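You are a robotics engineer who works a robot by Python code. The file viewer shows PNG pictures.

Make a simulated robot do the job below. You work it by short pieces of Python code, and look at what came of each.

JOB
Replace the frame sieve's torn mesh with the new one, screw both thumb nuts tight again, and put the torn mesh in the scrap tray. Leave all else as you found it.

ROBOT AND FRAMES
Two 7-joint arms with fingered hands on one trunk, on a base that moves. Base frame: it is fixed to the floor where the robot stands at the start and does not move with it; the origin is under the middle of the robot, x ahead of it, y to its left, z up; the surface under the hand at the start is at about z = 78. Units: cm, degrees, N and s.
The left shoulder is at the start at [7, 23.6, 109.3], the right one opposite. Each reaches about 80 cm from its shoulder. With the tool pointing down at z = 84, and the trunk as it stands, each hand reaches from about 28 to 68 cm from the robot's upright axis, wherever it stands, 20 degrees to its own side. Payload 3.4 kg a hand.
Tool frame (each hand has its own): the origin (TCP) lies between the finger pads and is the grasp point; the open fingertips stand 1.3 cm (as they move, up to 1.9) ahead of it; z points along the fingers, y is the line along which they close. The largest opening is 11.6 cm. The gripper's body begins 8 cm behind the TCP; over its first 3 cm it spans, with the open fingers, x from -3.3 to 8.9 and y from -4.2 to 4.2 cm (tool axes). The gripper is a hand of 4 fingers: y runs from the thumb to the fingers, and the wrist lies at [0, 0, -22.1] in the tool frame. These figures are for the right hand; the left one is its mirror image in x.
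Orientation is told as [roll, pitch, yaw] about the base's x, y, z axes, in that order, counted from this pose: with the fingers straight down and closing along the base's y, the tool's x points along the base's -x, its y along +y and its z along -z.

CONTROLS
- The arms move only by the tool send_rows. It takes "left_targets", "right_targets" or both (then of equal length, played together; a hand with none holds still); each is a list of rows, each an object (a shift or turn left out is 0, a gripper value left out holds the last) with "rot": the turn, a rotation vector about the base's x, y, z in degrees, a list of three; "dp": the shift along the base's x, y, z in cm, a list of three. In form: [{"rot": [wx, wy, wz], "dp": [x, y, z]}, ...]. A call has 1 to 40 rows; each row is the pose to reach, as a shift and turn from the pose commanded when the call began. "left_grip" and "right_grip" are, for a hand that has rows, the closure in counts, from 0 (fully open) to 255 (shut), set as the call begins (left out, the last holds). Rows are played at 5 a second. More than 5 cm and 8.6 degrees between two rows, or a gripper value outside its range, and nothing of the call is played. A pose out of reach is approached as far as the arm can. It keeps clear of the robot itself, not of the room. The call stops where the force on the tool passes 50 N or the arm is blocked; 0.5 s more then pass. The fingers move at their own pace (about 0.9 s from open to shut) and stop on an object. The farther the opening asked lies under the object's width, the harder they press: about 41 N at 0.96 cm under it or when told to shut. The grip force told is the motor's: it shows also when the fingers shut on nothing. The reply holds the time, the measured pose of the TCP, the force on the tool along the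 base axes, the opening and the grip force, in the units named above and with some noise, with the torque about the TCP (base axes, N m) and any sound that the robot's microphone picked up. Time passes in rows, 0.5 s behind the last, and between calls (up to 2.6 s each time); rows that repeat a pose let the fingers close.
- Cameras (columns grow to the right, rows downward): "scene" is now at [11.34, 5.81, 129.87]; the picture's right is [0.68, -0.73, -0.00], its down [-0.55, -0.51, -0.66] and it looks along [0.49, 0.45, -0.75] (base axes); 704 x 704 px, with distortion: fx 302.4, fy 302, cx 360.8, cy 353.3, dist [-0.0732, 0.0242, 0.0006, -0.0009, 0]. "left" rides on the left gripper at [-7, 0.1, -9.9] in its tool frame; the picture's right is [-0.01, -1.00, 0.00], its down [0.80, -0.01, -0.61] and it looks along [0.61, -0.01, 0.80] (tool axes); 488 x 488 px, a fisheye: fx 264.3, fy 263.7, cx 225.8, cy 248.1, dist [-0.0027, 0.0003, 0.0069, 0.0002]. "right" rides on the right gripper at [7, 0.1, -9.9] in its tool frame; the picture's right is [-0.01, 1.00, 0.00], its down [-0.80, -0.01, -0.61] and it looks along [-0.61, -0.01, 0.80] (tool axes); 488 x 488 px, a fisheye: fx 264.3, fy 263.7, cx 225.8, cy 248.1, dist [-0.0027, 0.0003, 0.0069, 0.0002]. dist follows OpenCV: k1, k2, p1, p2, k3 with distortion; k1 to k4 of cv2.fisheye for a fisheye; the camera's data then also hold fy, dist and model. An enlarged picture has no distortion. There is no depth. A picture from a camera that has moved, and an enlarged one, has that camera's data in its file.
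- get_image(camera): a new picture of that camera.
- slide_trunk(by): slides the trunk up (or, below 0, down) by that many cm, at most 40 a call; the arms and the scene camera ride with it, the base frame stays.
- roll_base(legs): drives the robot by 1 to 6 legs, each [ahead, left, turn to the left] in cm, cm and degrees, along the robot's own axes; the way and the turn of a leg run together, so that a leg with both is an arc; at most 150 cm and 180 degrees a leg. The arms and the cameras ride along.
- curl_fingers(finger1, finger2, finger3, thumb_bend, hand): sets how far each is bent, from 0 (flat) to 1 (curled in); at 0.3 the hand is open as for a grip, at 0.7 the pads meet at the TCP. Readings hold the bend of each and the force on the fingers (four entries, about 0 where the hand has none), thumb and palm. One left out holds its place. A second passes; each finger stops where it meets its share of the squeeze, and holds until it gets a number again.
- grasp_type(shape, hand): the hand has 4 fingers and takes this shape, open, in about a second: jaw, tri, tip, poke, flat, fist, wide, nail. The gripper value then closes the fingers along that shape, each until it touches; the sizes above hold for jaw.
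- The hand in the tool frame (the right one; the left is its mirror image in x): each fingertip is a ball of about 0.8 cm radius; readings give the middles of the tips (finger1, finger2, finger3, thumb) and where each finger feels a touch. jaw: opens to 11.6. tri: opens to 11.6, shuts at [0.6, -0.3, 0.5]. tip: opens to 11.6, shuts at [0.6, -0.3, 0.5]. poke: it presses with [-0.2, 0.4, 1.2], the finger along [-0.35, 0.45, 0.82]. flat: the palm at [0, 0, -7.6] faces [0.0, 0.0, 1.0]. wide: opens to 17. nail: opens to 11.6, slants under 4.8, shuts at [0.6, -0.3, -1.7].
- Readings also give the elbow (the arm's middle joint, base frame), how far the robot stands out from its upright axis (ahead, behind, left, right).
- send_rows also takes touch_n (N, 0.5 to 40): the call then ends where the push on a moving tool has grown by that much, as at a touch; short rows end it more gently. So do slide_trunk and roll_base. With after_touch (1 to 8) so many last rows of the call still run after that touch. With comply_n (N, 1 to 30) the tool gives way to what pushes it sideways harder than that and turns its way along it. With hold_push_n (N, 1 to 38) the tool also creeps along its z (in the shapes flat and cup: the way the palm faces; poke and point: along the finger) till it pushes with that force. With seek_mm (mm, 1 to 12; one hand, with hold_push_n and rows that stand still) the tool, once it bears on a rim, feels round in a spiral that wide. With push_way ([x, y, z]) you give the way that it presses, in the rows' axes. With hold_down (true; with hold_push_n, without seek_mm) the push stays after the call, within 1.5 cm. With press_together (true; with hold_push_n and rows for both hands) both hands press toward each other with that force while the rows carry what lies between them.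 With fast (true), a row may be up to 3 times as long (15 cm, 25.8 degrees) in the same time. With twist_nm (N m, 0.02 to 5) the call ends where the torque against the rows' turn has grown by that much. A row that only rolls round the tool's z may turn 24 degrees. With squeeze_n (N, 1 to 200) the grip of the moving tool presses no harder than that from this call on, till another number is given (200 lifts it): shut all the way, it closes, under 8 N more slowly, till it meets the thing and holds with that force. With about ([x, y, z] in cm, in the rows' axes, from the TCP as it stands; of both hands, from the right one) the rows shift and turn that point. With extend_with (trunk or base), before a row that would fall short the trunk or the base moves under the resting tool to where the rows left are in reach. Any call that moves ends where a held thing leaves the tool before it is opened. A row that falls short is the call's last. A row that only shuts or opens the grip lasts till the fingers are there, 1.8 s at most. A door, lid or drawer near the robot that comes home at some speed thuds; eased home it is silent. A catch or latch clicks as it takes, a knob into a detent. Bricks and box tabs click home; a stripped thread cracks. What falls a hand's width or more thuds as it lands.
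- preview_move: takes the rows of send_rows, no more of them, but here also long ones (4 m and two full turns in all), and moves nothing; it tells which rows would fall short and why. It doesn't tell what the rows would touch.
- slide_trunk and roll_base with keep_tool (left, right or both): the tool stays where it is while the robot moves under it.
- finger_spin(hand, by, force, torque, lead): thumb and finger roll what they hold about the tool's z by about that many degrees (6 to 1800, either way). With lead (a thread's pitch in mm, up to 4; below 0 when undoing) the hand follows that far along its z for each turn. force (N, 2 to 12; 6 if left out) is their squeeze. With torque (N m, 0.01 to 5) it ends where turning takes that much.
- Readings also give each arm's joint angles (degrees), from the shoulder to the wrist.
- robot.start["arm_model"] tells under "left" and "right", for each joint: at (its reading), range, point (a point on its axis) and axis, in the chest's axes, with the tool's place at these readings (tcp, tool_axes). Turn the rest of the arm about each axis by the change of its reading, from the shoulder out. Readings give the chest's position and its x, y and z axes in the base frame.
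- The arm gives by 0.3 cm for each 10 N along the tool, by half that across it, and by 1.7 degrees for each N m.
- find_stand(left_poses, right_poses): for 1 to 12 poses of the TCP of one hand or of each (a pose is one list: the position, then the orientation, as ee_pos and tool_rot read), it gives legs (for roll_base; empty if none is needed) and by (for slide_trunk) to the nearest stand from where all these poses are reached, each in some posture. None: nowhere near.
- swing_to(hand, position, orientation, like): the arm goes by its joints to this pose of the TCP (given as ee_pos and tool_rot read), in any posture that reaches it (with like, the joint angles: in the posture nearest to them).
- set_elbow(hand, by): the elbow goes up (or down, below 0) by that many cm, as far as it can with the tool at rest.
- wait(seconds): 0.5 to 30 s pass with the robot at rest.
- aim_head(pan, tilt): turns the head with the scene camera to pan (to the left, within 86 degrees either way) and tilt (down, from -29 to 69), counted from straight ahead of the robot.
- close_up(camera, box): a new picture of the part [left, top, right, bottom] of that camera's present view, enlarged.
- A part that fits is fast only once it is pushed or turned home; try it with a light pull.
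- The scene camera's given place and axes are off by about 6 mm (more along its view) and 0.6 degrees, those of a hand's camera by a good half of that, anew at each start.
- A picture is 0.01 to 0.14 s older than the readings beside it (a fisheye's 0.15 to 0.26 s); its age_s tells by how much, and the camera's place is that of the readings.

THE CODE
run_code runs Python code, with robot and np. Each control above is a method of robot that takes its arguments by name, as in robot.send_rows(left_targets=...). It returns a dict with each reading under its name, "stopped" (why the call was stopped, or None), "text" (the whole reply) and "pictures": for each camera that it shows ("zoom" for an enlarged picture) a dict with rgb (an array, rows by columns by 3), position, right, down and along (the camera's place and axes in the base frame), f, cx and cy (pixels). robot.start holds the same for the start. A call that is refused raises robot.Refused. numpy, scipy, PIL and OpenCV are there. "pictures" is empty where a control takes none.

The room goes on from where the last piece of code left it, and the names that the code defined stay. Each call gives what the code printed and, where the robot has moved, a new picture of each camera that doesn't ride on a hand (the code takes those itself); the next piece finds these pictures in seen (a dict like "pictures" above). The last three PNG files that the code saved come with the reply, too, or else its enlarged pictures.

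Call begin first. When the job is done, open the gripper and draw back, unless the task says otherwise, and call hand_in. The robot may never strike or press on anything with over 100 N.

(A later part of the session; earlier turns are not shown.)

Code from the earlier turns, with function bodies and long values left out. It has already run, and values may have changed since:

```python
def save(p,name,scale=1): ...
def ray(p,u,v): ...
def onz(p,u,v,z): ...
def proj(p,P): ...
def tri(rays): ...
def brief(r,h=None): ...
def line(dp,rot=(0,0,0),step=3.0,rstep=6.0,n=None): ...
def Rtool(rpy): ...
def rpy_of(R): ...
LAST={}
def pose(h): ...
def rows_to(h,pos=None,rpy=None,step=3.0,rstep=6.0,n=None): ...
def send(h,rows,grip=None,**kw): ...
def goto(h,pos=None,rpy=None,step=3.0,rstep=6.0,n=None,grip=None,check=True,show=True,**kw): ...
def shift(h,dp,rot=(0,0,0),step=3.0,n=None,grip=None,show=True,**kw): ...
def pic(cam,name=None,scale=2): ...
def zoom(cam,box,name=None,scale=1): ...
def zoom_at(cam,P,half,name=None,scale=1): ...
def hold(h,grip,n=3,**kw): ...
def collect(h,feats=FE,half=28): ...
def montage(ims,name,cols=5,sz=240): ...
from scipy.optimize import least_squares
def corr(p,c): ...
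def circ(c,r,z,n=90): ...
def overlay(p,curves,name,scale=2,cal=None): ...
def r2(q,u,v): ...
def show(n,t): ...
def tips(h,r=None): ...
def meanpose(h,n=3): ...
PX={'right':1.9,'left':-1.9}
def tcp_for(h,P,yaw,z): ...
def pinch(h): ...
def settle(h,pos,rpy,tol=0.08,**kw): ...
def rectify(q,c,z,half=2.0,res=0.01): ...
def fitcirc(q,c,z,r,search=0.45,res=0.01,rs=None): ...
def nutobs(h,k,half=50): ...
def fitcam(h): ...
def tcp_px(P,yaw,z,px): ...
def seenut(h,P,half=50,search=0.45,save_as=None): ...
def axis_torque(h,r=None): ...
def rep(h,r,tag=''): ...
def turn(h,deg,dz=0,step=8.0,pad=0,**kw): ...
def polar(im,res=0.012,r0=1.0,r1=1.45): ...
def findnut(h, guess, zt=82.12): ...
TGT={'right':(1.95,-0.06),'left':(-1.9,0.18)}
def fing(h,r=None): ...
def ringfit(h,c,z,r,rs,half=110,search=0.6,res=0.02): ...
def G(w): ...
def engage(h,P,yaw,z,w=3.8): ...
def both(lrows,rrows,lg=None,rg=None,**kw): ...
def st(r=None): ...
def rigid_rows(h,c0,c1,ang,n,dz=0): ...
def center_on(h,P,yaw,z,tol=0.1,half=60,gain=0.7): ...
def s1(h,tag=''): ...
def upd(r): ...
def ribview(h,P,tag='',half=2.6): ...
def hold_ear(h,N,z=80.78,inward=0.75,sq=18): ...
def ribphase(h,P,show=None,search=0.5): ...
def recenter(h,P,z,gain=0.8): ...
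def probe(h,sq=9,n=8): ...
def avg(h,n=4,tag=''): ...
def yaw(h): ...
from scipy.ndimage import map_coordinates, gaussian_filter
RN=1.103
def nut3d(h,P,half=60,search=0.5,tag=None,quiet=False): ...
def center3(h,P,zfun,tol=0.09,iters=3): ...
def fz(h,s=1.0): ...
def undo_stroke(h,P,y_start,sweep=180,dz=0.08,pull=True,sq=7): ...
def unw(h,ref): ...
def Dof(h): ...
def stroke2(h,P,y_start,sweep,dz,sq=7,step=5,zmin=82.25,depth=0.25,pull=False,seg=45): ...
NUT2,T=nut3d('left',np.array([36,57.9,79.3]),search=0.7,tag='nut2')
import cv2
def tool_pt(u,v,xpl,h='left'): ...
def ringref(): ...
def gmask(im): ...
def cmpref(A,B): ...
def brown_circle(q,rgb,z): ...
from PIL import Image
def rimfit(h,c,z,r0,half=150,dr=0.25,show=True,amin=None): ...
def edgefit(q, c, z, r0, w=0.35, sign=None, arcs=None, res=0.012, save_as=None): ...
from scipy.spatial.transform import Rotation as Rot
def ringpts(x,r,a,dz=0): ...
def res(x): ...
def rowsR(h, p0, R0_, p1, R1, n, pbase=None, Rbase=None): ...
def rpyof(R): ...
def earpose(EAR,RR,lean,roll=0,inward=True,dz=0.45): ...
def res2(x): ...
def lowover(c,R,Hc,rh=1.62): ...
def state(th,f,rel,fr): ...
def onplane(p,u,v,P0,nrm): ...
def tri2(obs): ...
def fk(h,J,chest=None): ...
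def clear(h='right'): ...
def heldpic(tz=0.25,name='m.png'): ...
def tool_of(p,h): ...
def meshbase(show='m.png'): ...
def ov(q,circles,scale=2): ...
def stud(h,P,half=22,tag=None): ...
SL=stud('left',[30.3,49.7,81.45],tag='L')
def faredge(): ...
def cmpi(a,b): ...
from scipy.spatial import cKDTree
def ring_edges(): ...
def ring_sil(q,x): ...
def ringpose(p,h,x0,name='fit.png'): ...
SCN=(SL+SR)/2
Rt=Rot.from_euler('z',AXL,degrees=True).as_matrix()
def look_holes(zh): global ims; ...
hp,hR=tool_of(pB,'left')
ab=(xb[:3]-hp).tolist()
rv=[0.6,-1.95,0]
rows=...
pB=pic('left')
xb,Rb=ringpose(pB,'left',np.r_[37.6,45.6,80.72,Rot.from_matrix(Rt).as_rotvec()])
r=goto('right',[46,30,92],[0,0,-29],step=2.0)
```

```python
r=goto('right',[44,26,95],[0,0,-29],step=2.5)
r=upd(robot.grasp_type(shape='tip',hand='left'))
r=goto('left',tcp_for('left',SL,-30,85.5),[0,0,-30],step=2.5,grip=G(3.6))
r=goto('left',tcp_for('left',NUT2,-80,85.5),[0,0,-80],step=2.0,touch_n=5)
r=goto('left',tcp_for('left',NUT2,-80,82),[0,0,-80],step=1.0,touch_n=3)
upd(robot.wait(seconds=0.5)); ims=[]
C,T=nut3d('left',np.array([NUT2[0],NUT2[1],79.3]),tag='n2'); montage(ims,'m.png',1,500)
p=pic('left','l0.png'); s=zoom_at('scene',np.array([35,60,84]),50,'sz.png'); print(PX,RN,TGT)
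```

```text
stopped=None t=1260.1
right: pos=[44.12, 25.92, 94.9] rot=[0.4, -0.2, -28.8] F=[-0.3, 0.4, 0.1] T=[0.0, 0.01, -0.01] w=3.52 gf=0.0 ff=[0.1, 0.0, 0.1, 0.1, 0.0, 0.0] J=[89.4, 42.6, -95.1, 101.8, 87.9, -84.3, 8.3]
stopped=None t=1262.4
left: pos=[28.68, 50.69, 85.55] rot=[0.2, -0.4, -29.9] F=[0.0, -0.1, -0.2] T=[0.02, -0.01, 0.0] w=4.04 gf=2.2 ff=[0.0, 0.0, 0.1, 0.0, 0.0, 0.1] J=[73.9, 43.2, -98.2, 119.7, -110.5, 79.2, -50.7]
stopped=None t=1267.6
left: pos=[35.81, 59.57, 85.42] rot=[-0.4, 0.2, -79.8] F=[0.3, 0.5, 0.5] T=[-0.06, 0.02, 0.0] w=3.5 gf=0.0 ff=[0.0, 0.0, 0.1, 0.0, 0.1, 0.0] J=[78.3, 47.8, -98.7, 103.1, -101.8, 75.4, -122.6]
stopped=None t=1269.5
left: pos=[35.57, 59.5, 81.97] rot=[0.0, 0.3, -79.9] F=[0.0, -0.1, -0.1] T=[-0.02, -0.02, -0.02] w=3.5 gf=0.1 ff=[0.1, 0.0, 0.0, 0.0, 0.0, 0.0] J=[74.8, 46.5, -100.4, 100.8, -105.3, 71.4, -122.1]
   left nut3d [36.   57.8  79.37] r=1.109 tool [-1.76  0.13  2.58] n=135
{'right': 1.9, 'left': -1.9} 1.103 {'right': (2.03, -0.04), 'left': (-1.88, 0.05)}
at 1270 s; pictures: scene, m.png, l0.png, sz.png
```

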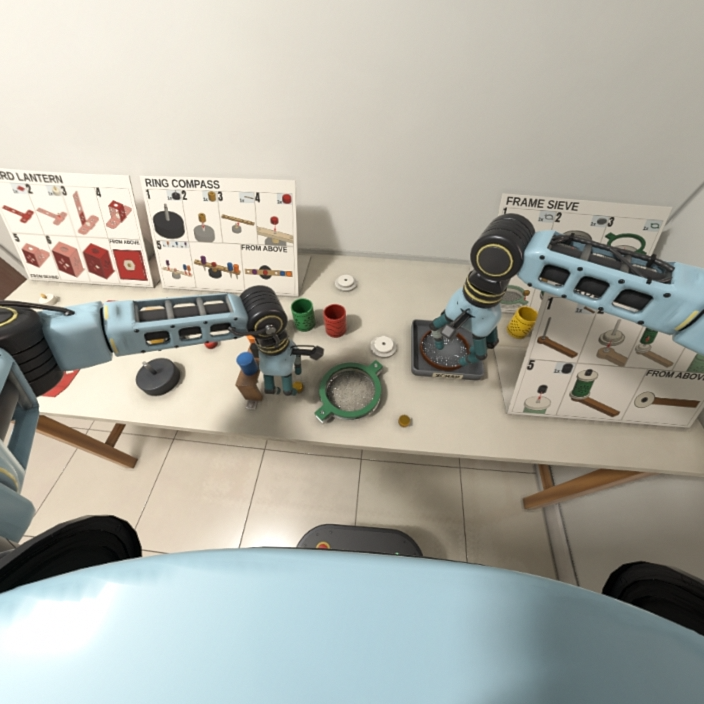

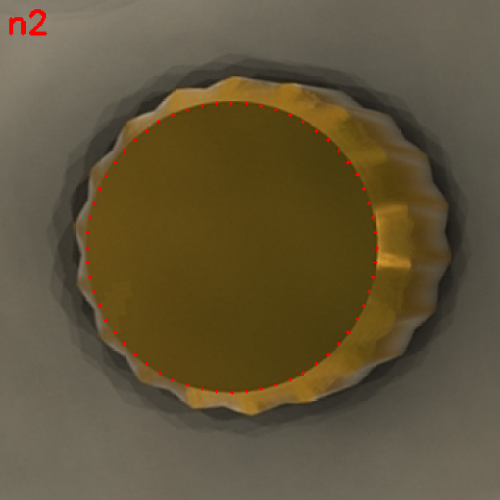

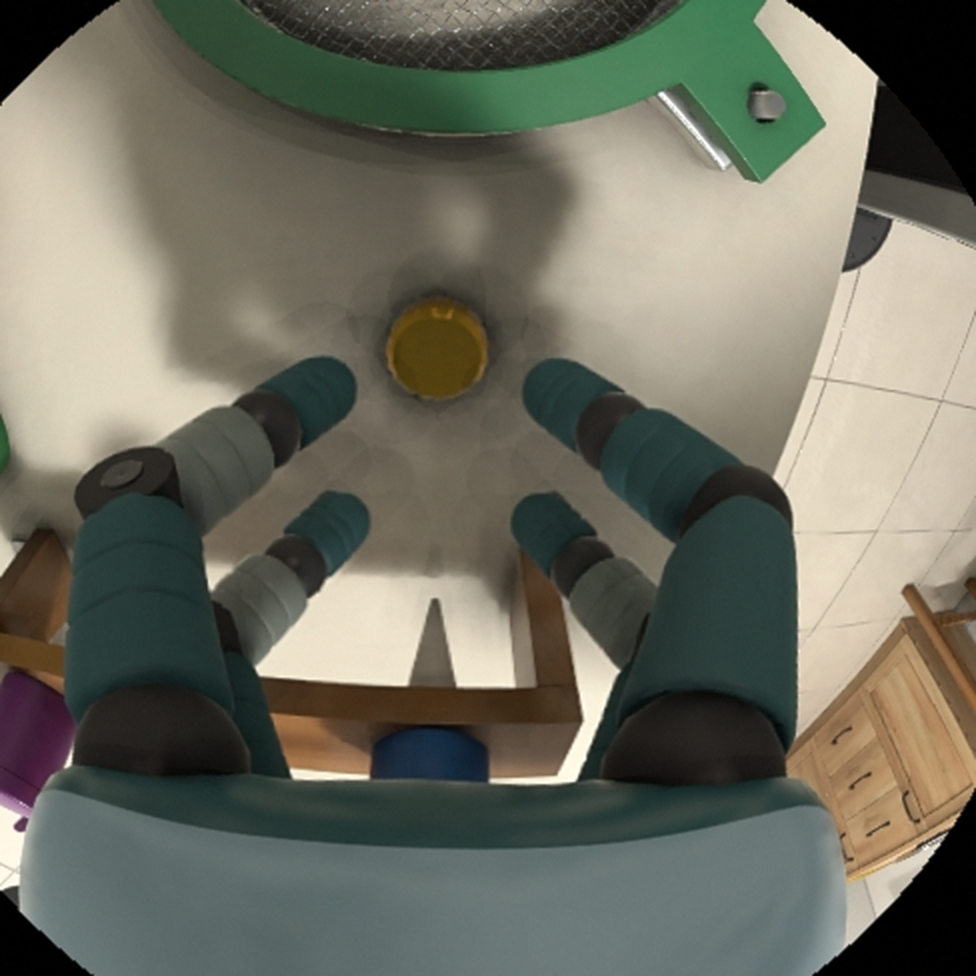

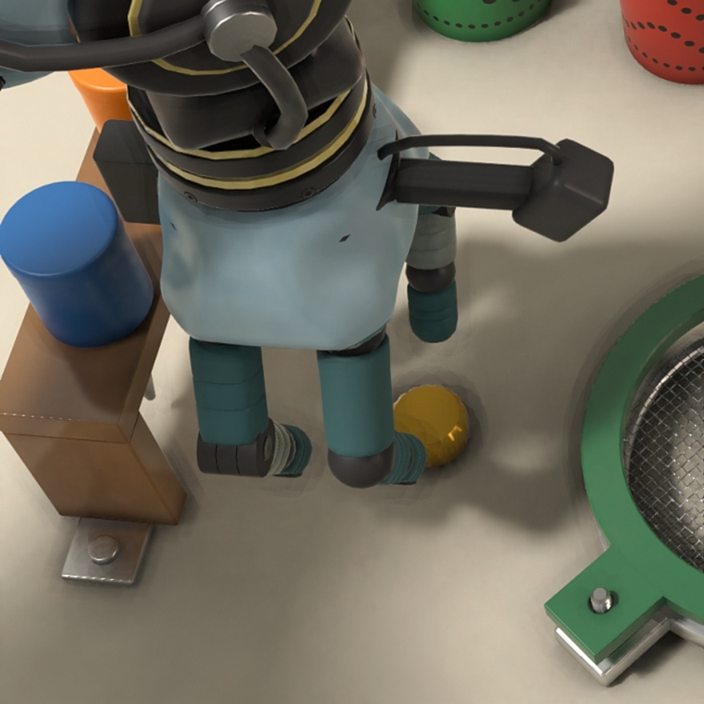

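```python
def pick_nut(h,P):
    P=center3(h,P,lambda zt:79.9)
    r=shift(h,[0,0,-0.7],n=7,touch_n=2.0)
    print('f',fz(h,0.5))
    r=hold(h,255,7,squeeze_n=7); fing(h); print(r.get(h+'_touch'),'f',fz(h,0.5),pose(h)[0])
    C0,T0=nut3d(h,P,tag='grip')
    r=shift(h,[0,0,0.6],n=3)
    C1,T1=nut3d(h,P+[0,0,0.6],tag='lift'); fing(h)
    return C1,T1
ims=[]
C1,T1=pick_nut('left',C); montage(ims,'m.png',2,500)
```

```text
centred [36.01 57.81 79.21] tool [-1.86 -0.01  0.78] iters 2
stopped=None t=1275.3
left: pos=[35.63, 59.68, 79.38] rot=[0.0, 0.3, -79.9] F=[-0.2, 0.0, 2.7] T=[-0.02, 0.01, 0.0] w=3.49 gf=0.1 ff=[0.2, 0.1, 0.5, 0.0, 0.3, 0.1] J=[73.3, 44.6, -102.7, 97.3, -106.3, 67.9, -122.7]
f 1.56
None tip w 1.35 gf 7.0 bend [0.62, 0.71, 0.71, 0.63] [[-1.93, 2.04, 0.37], [1.9, 0.68, 0.44], [1.88, -0.49, 0.35], [-1.86, -1.74, 0.39]] [5.5, 0.1, 0.0, 0.0, 6.0, 0.1]
[[-1.76, 1.38, 0.37], None, None, [-1.91, -1.09, 0.56]] f 0.67 [35.62 59.69 79.36]
   left nut3d [36.23 57.66 79.19] r=1.101 tool [-2.11  0.24  0.16] n=125
stopped=None t=1279.2
left: pos=[35.75, 59.63, 79.76] rot=[0.0, 0.3, -79.9] F=[1.0, 0.3, -0.8] T=[-0.01, -0.02, 0.0] w=1.34 gf=7.2 ff=[5.5, 0.0, 0.0, 0.1, 5.5, 0.0] J=[73.8, 44.9, -102.5, 97.7, -106.0, 68.4, -122.8]
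   left nut3d [36.32 57.95 79.72] r=1.093 tool [-1.75  0.27  0.04] n=128
None tip w 1.34 gf 7.2 bend [0.62, 0.71, 0.71, 0.63] [[-1.93, 2.04, 0.37], [1.9, 0.68, 0.44], [1.88, -0.49, 0.35], [-1.86, -1.74, 0.39]] [5.5, 0.0, 0.0, 0.1, 5.5, 0.0]
at 1279 s; pictures: scene, m.png
```

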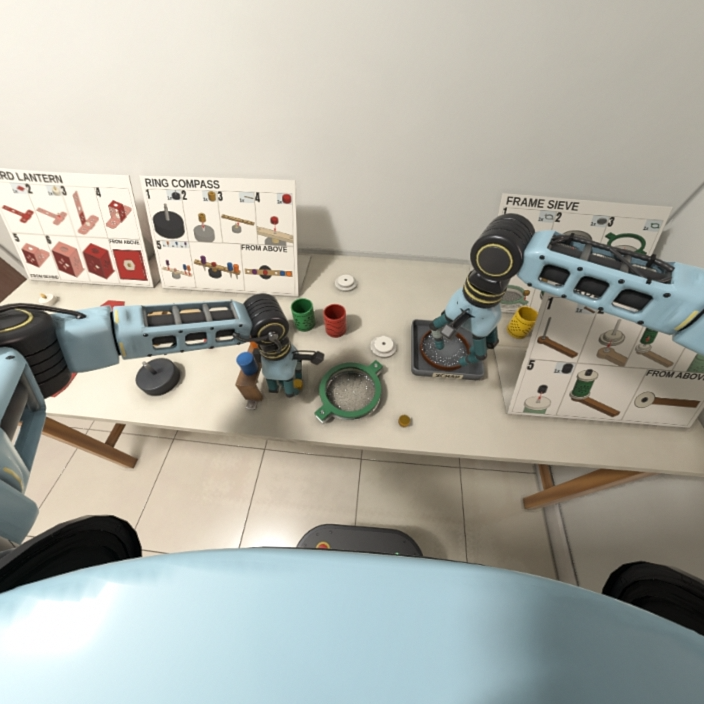

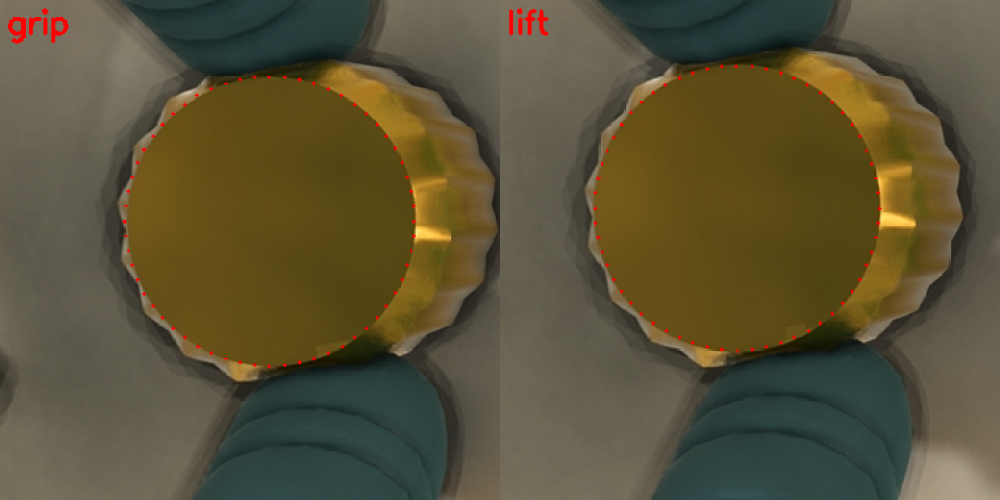

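```python
def nutT(h,P,tag=None,search=0.5,half=60):
    z=zoom_at(h,P,half); q=corr(z,h)
    C,rr,vis=fitcirc(q,P,P[2],1.1,search=search,rs=np.arange(1.0,1.23,0.02))
    im=rectify(q,C,P[2],1.5,0.005).astype(float); f=np.stack([gaussian_filter(im[...,k],1.5) for k in range(3)],2)
    t=np.linspace(0,2*np.pi,180,endpoint=False); rad=np.arange(rr-0.035,rr+0.035,0.002)
    X=299.5+np.outer(rad,np.cos(t))/0.005; Y=299.5+np.outer(rad,np.sin(t))/0.005
    v=np.stack([map_coordinates(f[...,k],[Y,X],order=1) for k in range(3)],2)
    g=np.linalg.norm(np.gradient(v,axis=0),axis=2); i=g.argmax(0); w=g.max(0); ok=(i>1)&(i<len(rad)-2)&(w>np.percentile(w,25))
    px=rad[i]*np.cos(t); py=rad[i]*np.sin(t)
    s=least_squares(lambda c:np.hypot(px[ok]-c[0],py[ok]-c[1])-c[2],[0,0,rr],loss='soft_l1',f_scale=0.005).x
    C=np.array([C[0]-s[1],C[1]-s[0],P[2]]); o=q['position']; C3=o+(C-o)*RN/s[2]
    pp,R=tool_of(z,h); T=R.T@(C3-pp)
    if tag is not None: cv2.putText(vis,tag,(5,25),0,0.8,(255,0,0),2); ims.append(vis)
    return C3,T
def held(h,tz=0.1):
    pp,R=pose(h); return pp+R@np.array([PX[h],0,tz])
ims=[]
C,TN=nutT('left',held('left')); print(C.round(2),TN.round(2))
r=shift('left',[0,-0.5,4.5],n=4)
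r=goto('left',tcp_for('left',SL,-60,86.0),[0,0,-60],step=2.0)
r=turn('left',190,step=8.5); brief(r,'left')
r=goto('left',tcp_for('left',SL,130,85.8),[0,0,130],n=2)
upd(robot.wait(seconds=0.7))
C,TN=nutT('left',held('left'),tag='nut'); print(C.round(2),TN.round(2))
S=stud('left',SL,half=22,tag='stud'); print('stud-nut',(S-C).round(2))
montage(ims,'m.png',2,500); p=pic('left','l0.png')
```

```text
[36.32 57.95 79.71] [-1.87  0.23  0.11]
stopped=None t=1280.5
left: pos=[35.64, 59.26, 84.44] rot=[0.2, 0.2, -80.3] F=[0.5, -0.5, -1.3] T=[0.01, 0.03, 0.03] w=1.34 gf=6.6 ff=[5.5, 0.0, 0.1, 0.0, 5.5, 0.1] J=[78.0, 47.3, -100.1, 103.3, -103.2, 73.7, -121.9]
stopped=None t=1282.1
left: pos=[29.43, 50.99, 85.98] rot=[0.1, -0.1, -60.0] F=[-0.7, -0.2, -1.2] T=[0.0, -0.05, 0.02] w=1.34 gf=7.0 ff=[5.5, 0.1, 0.0, 0.1, 5.4, 0.0] J=[76.2, 43.1, -98.9, 118.2, -108.2, 78.8, -82.3]
stopped=None t=1287.3
left: pos=[31.77, 48.1, 86.07] rot=[-0.2, -0.1, 130.1] F=[0.0, -0.4, 0.1] T=[0.0, 0.02, -0.02] w=1.35 gf=6.8 ff=[6.2, 0.1, 0.0, 0.0, 6.4, 0.1] J=[59.1, 34.4, -79.8, 110.9, -116.5, 91.7, 103.8]
stopped=None t=1288.0
left: pos=[31.74, 48.07, 85.71] rot=[-0.2, -0.2, 130.0] F=[0.1, -0.3, -1.1] T=[0.0, -0.03, 0.0] w=1.35 gf=7.0 ff=[6.4, 0.0, 0.0, 0.0, 6.4, 0.0] J=[58.8, 34.5, -80.0, 111.0, -116.9, 91.3, 103.7]
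[30.38 49.36 85.56] [-1.87  0.21  0.11]
left stud [30.28 50.05 81.45] 0.18 cam [27.41 53.36 95.28]
stud-nut [-0.1   0.69 -4.11]
at 1289 s; pictures: scene, m.png, l0.png
```

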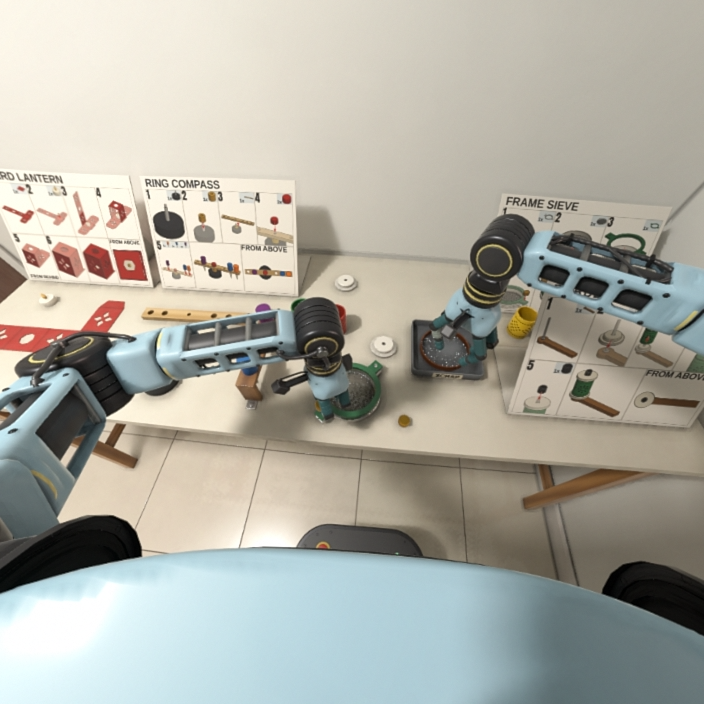

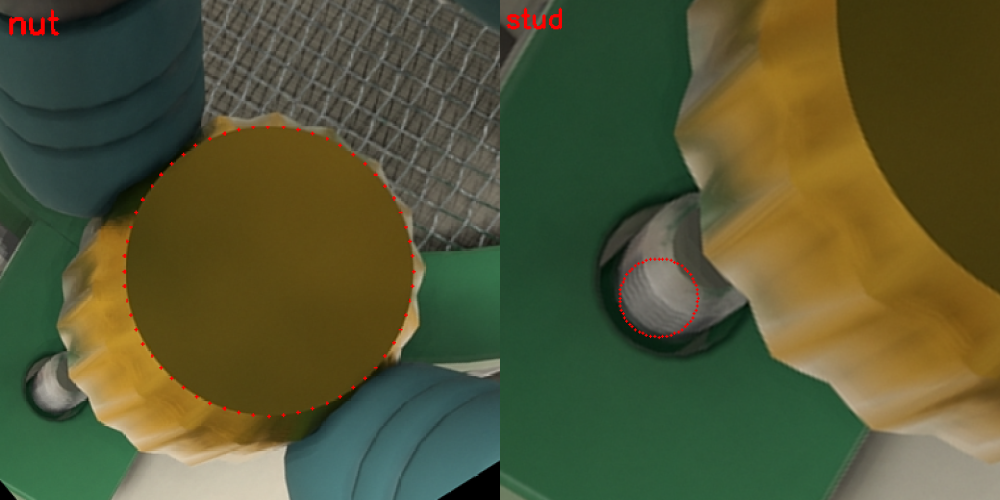

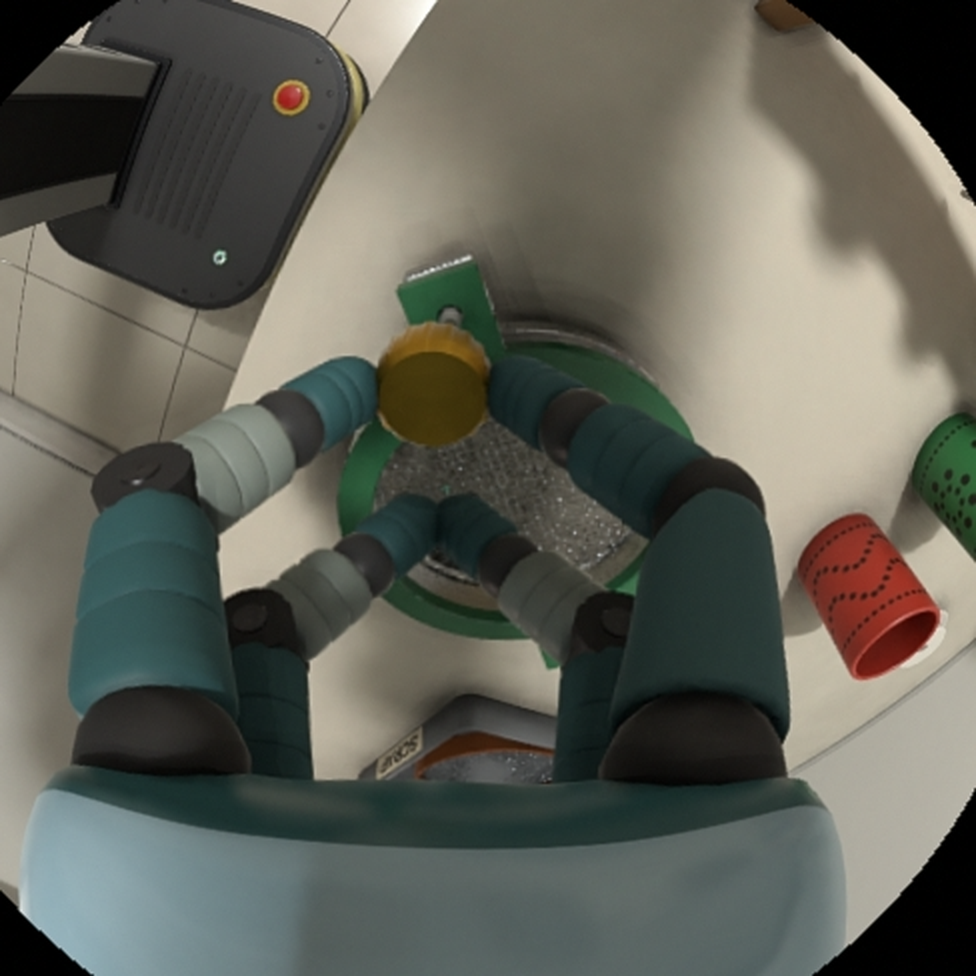

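```python
r=shift('left',[0.1,0.42,1.3],n=3)
upd(robot.wait(seconds=0.7)); ims=[]
C,TN=nutT('left',held('left'),tag='nut'); print(C.round(2),TN.round(2))
S=stud('left',SL,half=18,tag='stud'); print('stud-nut',(S-C).round(2))
montage(ims,'m.png',2,500)
p=pic('left'); print(rpyof(tool_of(p,'left')[1]).round(2), LAST['left_tool_rot'])
```

```text
stopped=None t=1289.7
left: pos=[31.73, 48.58, 86.92] rot=[0.4, -0.3, 129.9] F=[-0.1, 0.0, -0.6] T=[-0.01, -0.03, 0.01] w=1.35 gf=7.5 ff=[6.2, 0.0, 0.1, 0.0, 6.3, 0.0] J=[59.7, 35.5, -78.8, 111.9, -114.9, 92.6, 103.2]
[30.43 49.71 86.68] [-1.87  0.21  0.13]
left stud [30.28 49.98 81.45] 0.18 cam [27.59 53.76 96.44]
stud-nut [-0.15  0.28 -5.23]
[  0.45  -0.23 129.67] [0.4, -0.3, 129.9]
at 1290 s; pictures: scene, m.png
```

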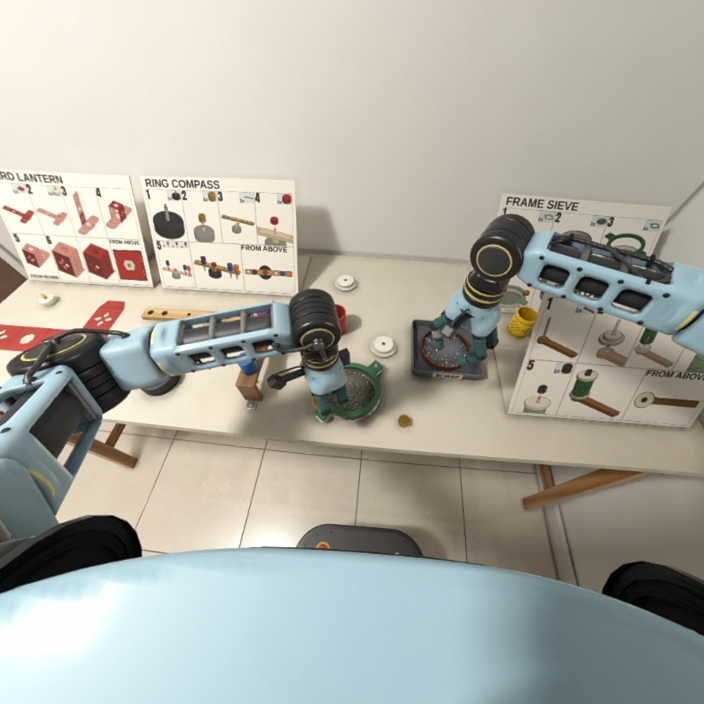

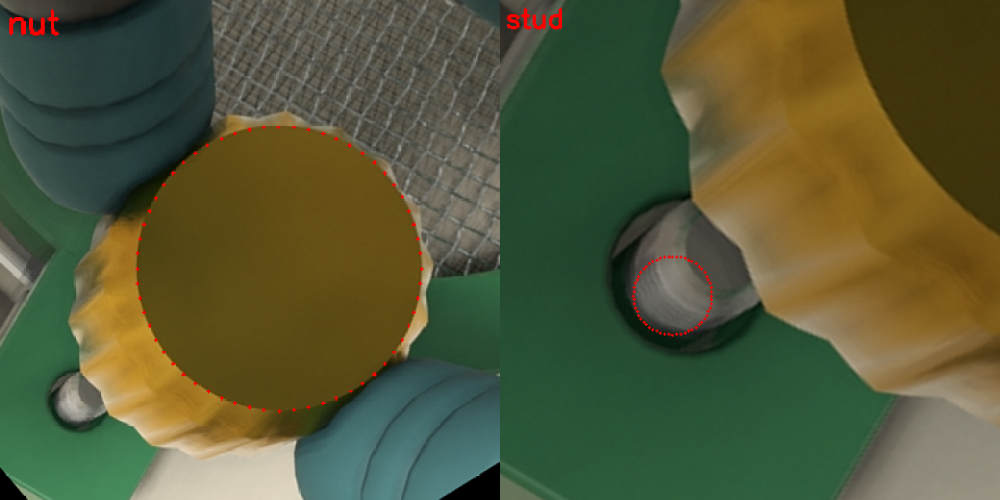

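```python
S=np.array([30.50,49.745,81.45])
xr,Rr_=ringpose(p,'left',np.r_[37.7,45.6,80.7,Rot.from_euler('z',150,degrees=True).as_rotvec()],None)
def earcorners(h,Sx,axdeg,tag=None):
    # fit the ear's three straight edges in the plane z=80.7
    z=zoom_at(h,[Sx[0],Sx[1],80.7],60); q=corr(z,h); im=rectify(q,Sx,80.7,2.2,0.008)
    return im
H0=xr[:3]+8.27*Rr_[:,0]; DS=S-H0; print('hole',H0.round(2),'stud-hole',DS.round(2))
r=shift('left',[0.07,0.035,-3.7],n=6,touch_n=2)
upd(robot.wait(seconds=0.7)); ims=[]
C,TN=nutT('left',held('left'),tag='nut'); print(C.round(2),TN.round(2))
p=pic('left'); xr,Rr_=ringpose(p,'left',xr)
H1=xr[:3]+8.27*Rr_[:,0]; print('stud',(H1+DS).round(2),'stud-nut',(H1+DS-C).round(2))
s=zoom_at('scene',np.array([30.4,50.7,82]),16,'sz.png')
```

```text
ring [37.55 45.52 80.58] rpy [  0.    0.9 149.5] normal [-0.013  0.009  1.   ] n 177 err 0.23
hole [30.42 49.72 80.45] stud-hole [0.08 0.03 1.  ]
stopped=None t=1292.4
left: pos=[31.97, 48.5, 83.36] rot=[0.4, -0.3, 129.9] F=[0.5, -0.5, -0.4] T=[-0.04, -0.03, -0.01] w=1.35 gf=7.4 ff=[6.3, 0.0, 0.1, 0.1, 6.4, 0.0] J=[56.9, 34.7, -81.2, 108.1, -118.5, 88.5, 101.6]
[30.58 49.78 83.3 ] [-1.87  0.21  0.12]
ring [37.58 45.47 80.56] rpy [  1.4   1.9 149.9] normal [-0.016  0.038  0.999] n 199 err 0.27
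stud [30.5  49.64 81.29] stud-nut [-0.08 -0.14 -2.01]
at 1293 s; pictures: scene, fit.png, sz.png
```

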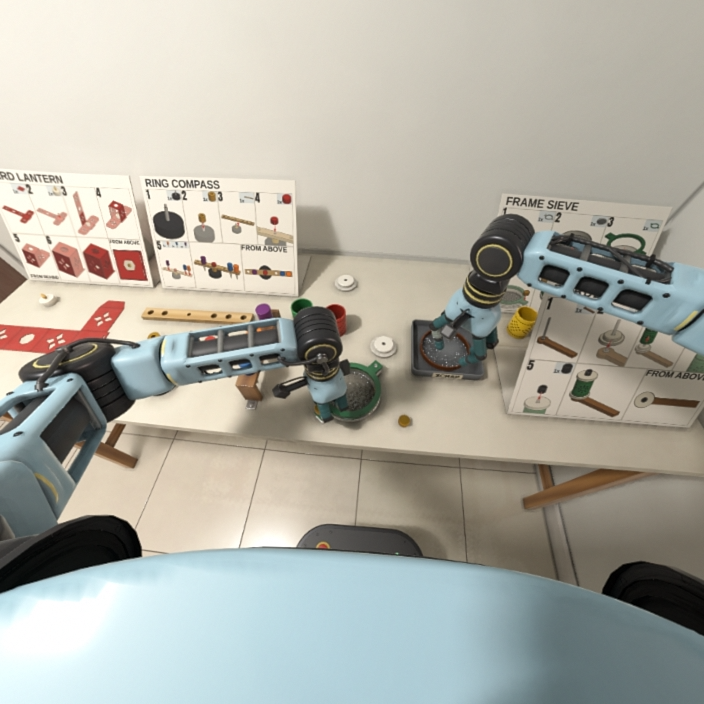

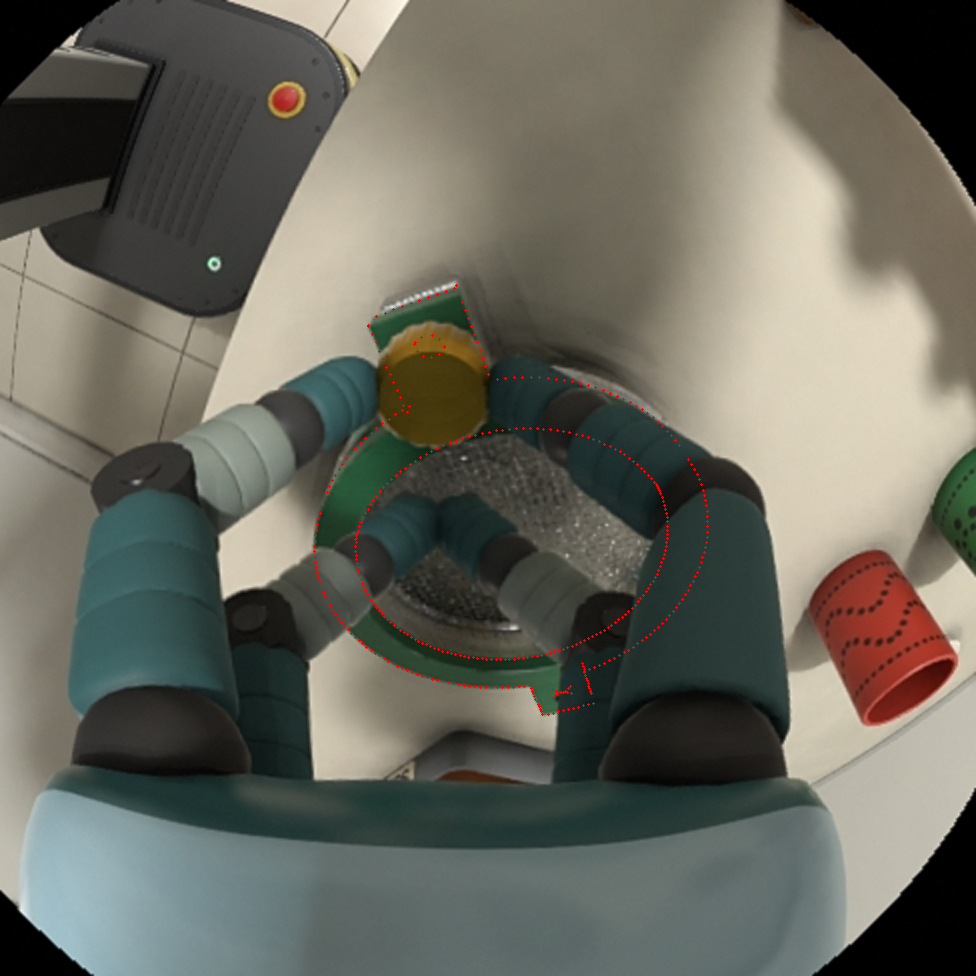

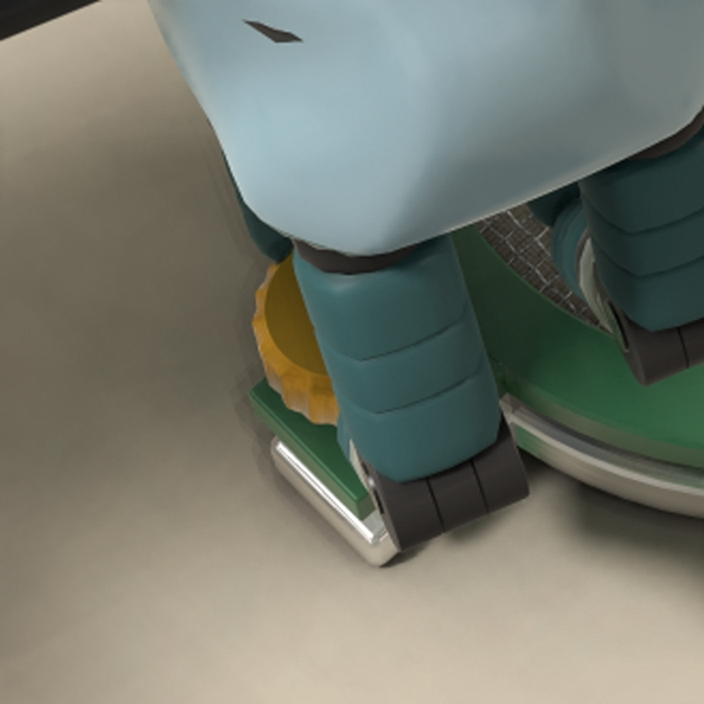

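```python
r=shift('left',[-0.08,-0.08,-0.3],n=2,show=False)
f0=fz('left',1.0); print('f0',f0)
for k in range(6):
    r=shift('left',[0,0,-0.13],n=1,show=False); f=fz('left',0.7)
    C,TN=nutT('left',held('left'))
    print(k,'z',LAST['left_ee_pos'],'F',LAST['left_mean force'],'nut',C.round(2),'tool',TN.round(2))
    if f-f0>1.2: break
```

```text
f0 -0.26
0 z [31.85, 48.45, 83.01] F [-0.01, -0.14, -0.69] nut [30.46 49.57 82.77] tool [-1.87  0.21  0.12]
1 z [31.74, 48.55, 82.75] F [-0.24, 0.1, -0.43] nut [30.33 49.71 82.67] tool [-1.88  0.21  0.11]
2 z [31.72, 48.62, 82.71] F [-0.14, -0.08, -0.05] nut [30.66 49.54 82.49] tool [-1.53  0.18  0.1 ]
3 z [31.79, 48.53, 82.45] F [0.34, 0.13, 1.98] nut [30.82 49.48 82.32] tool [-1.38  0.18  0.2 ]
at 1300 s; pictures: scene, 2187_zoom.png, 2191_zoom.png, 2195_zoom.png
```

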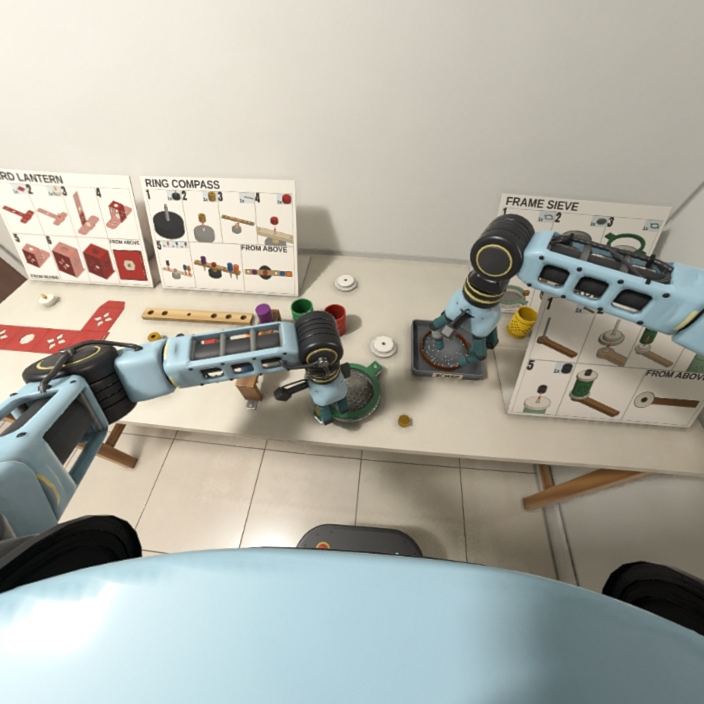

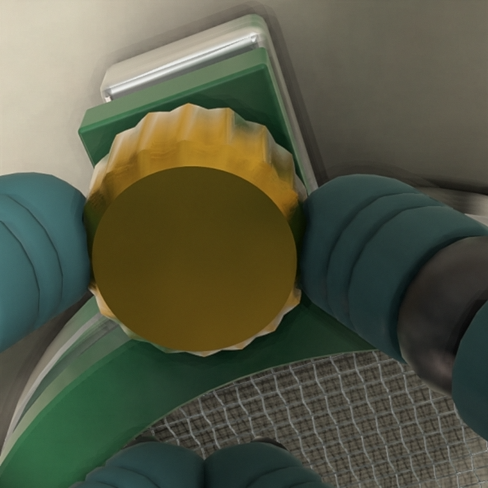

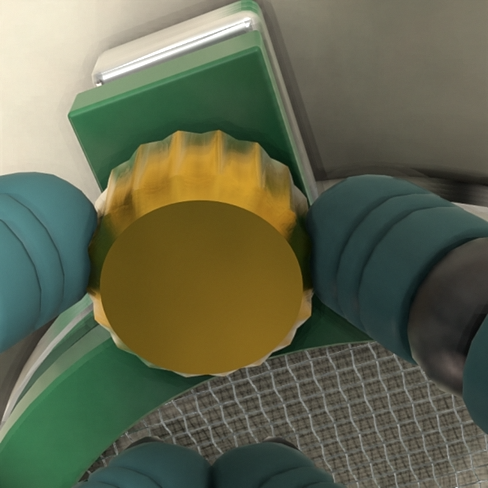

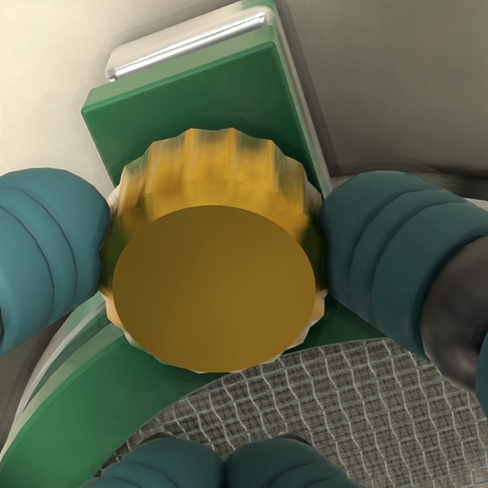

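```python
def nutpose(h,P,tag=None,half=60):
    z=zoom_at(h,P,half); q=corr(z,h)
    C,rr,_=fitcirc(q,P,P[2],1.1,search=0.6,rs=np.arange(1.0,1.23,0.02))
    f=np.stack([gaussian_filter(z['rgb'][...,k].astype(float),1.0) for k in range(3)],2)
    o=q['position']; x=np.r_[o+(C-o)*RN/rr,0,0]; t=np.linspace(0,2*np.pi,160,endpoint=False)
    def cir(x,tt=t): 
        R=Rot.from_rotvec([x[3],x[4],0]).as_matrix(); return proj(q,x[:3]+(RN*np.stack([np.cos(tt),np.sin(tt),0*tt],1))@R.T)
    tt=np.linspace(0,2*np.pi,1500,endpoint=False)
    for w in [9,5,2.5]:
        uv=cir(x); n=uv-uv.mean(0); n/=np.linalg.norm(n,axis=1,keepdims=True); s=np.arange(-w,w+.01,0.25)
        v=np.stack([map_coordinates(f[...,k],[uv[:,1,None]+s*n[:,1,None],uv[:,0,None]+s*n[:,0,None]],order=1) for k in range(3)],2)
        g=np.linalg.norm(np.gradient(v,axis=1),axis=2); i=g.argmax(1); ok=(i>0)&(i<len(s)-1)&(g.max(1)>np.percentile(g.max(1),15))
        pts=(uv+s[i][:,None]*n)[ok]
        def res(x):
            c=cir(x,tt); j=cKDTree(c).query(pts)[1]; tg=c[(j+1)%len(c)]-c[j-1]; tg/=np.linalg.norm(tg,axis=1,keepdims=True); d=pts-c[j]; return d[:,0]*tg[:,1]-d[:,1]*tg[:,0]
        sol=least_squares(res,x,loss='cauchy',f_scale=w/6); x=sol.x
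    nrm=Rot.from_rotvec([x[3],x[4],0]).as_matrix()[:,2]; pp,R=tool_of(z,h)
    if tag is not None:
        vis=z['rgb'].copy()
        for u in cir(x)[::3]: cv2.circle(vis,(int(round(u[0])),int(round(u[1]))),1,(255,0,0),-1)
        cv2.putText(vis,tag,(5,25),0,0.8,(255,0,0),2); ims.append(vis)
    print(f'   nut top {x[:3].round(2)} tilt {np.degrees(np.arcsin(nrm[:2])).round(1)} bottom {(x[:3]-1.3*nrm).round(2)} tool {(R.T@(x[:3]-pp)).round(2)} err {np.median(np.abs(sol.fun)):.2f}')
    return x[:3],nrm,q
ims=[]
C,nrm,q=nutpose('left',np.array([30.8,49.5,82.35]),'nut'); montage(ims,'m.png',1,976)
s=zoom_at('scene',np.array([30.4,50.7,82]),16,'sz.png'); fing('left'); print(LAST.get('left_touch'))
```

```text
nut top [30.72 49.61 82.6 ] tilt [ 4.8 -4.6] bottom [30.61 49.71 81.31] tool [-1.55  0.17 -0.07] err 0.23
None tip w 1.54 gf 2.8 bend [0.62, 0.71, 0.71, 0.63] [[-1.92, 1.94, 0.41], [1.9, 0.68, 0.44], [1.96, -0.64, 0.35], [-1.91, -1.8, 0.43]] [2.9, 0.1, 0.1, 0.1, 3.0, 0.0]
[[-1.86, 1.41, 0.4], None, None, [-1.85, -1.12, 0.42]]
at 1300 s; pictures: m.png, sz.png
```

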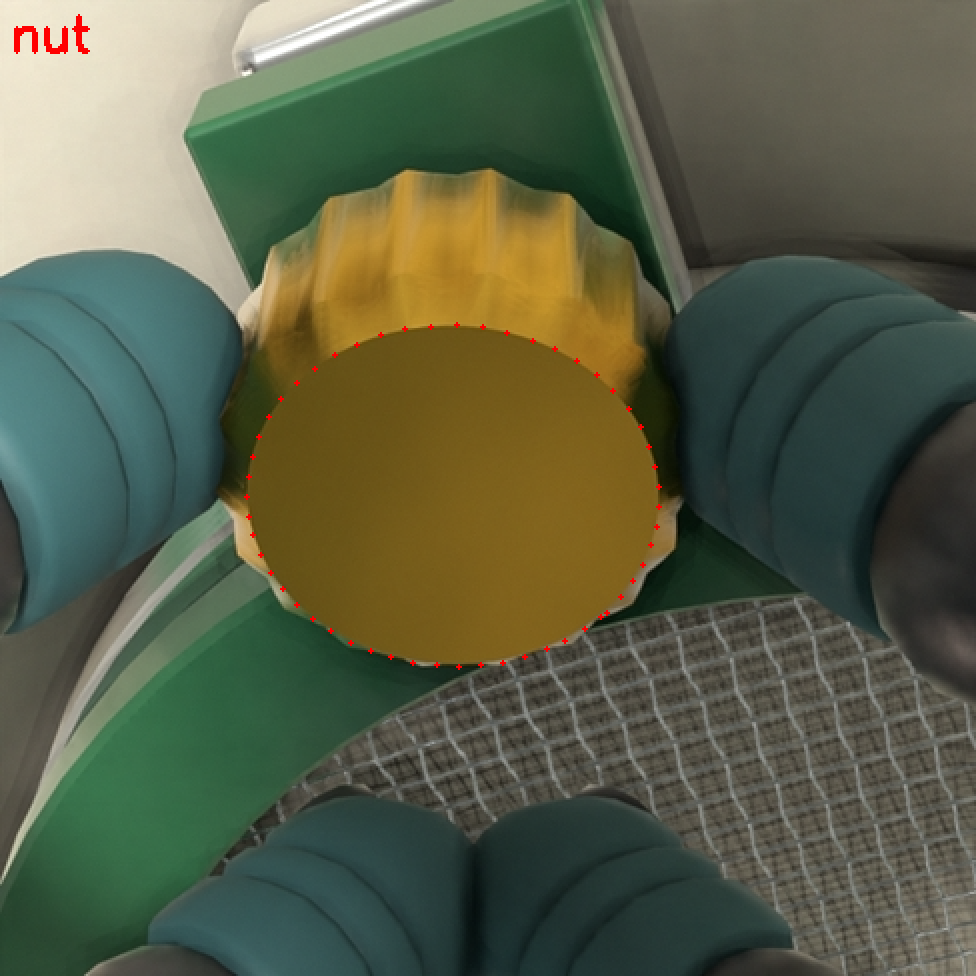

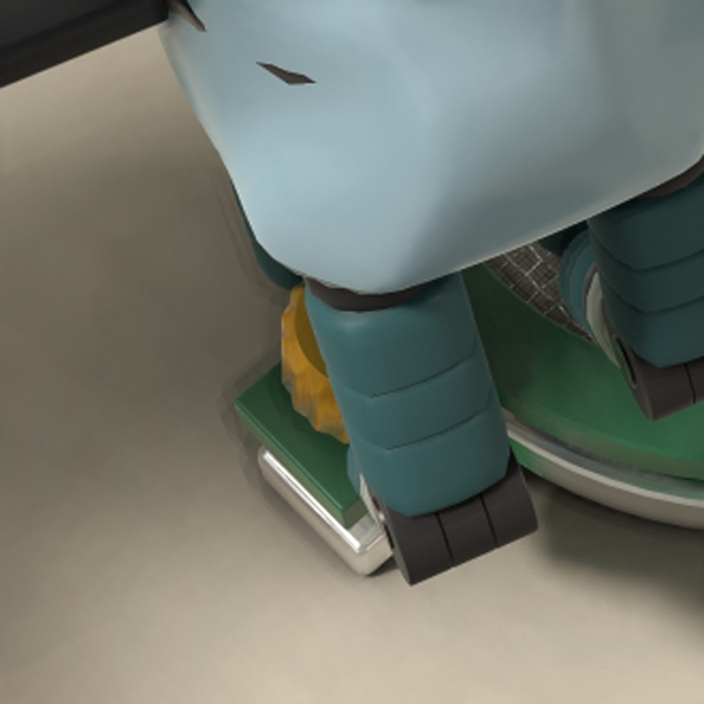

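```python
print(LAST['text'][:900])
z=zoom_at('left',[30.2,50.0,80.9],70); q=corr(z,'left')
im=rectify(q,[30.5,49.7],80.7,2.6,0.006); n=im.shape[0]
def mk(P,col): cv2.drawMarker(im,(int(n/2-(P[1]-49.7)/0.006),int(n/2-(P[0]-30.5)/0.006)),col,cv2.MARKER_CROSS,24,2)
mk(C-1.3*nrm,(255,0,0)); mk(C,(0,0,255)); Image.fromarray(im).save('m.png')
r=goto('right',[36,33,87],[0,-25,120],step=2.5,rstep=8)
upd(robot.wait(seconds=0.5))
z=zoom_at('right',[30.5,49.7,81.5],30,'rz.png',2); brief(LAST,'left')
```

```text
clock: 1299.9
left_ee_pos: [31.79, 48.53, 82.45]
left_tool_rot: [0.4, -0.5, 129.9]
left_ft_force: [-0.2, 0.4, 2.1]
left_mean force: [0.34, 0.13, 1.98]
left_wrist_torque: [0.04, 0.02, -0.02]
left_width: 1.54
left_finger_force: 2.8
left_shape: tip
left_bend: [0.62, 0.71, 0.71, 0.63]
left_finger forces: [2.9, 0.1, 0.1, 0.1, 3.0, 0.0]
left_fingertips: [[-1.92, 1.94, 0.41], [1.9, 0.68, 0.44], [1.96, -0.64, 0.35], [-1.91, -1.8, 0.43]]
left_touch: [[-1.86, 1.41, 0.4], -, -, [-1.85, -1.12, 0.42]]
left_joint angles: [56.2, 34.3, -81.8, 107.4, -119.4, 87.7, 101.5]
left_elbow: [15.15, 73.95, 107.68]
right_ee_pos: [44.1, 25.92, 94.91]
right_tool_rot: [0.3, -0.2, -29.3]
right_ft_force: [0.5, -0.8, -0.4]
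right_mean force: [-0.13, -0.38, -0.07]
right_wrist_torque: [0.01, -0.02, -0.04]
right_width: 3.52
right_finger_force: 0.1
right_shape: tip
right_bend: [0.58, 0.58, 0.57, 0.58]
right_finger forces: [0
stopped=None t=1304.2
right: pos=[35.87, 33.32, 87.0] rot=[-0.3, -25.3, 120.3] F=[0.7, 0.1, -0.1] T=[0.0, 0.0, -0.02] w=3.52 gf=0.0 ff=[0.1, 0.0, 0.0, 0.1, 0.0, 0.1] J=[73.2, 44.5, -94.6, 104.8, 94.8, -61.2, -145.1]
stopped=None t=1304.7
left: pos=[31.79, 48.54, 82.45] rot=[0.4, -0.5, 129.9] F=[0.0, -1.1, 1.4] T=[0.03, 0.03, 0.0] w=1.41 gf=3.1 ff=[3.0, 0.0, 0.0, 0.1, 3.2, 0.1] J=[56.0, 34.3, -81.9, 107.1, -119.6, 87.4, 101.4]
at 1305 s; pictures: scene, m.png, rz.png
```

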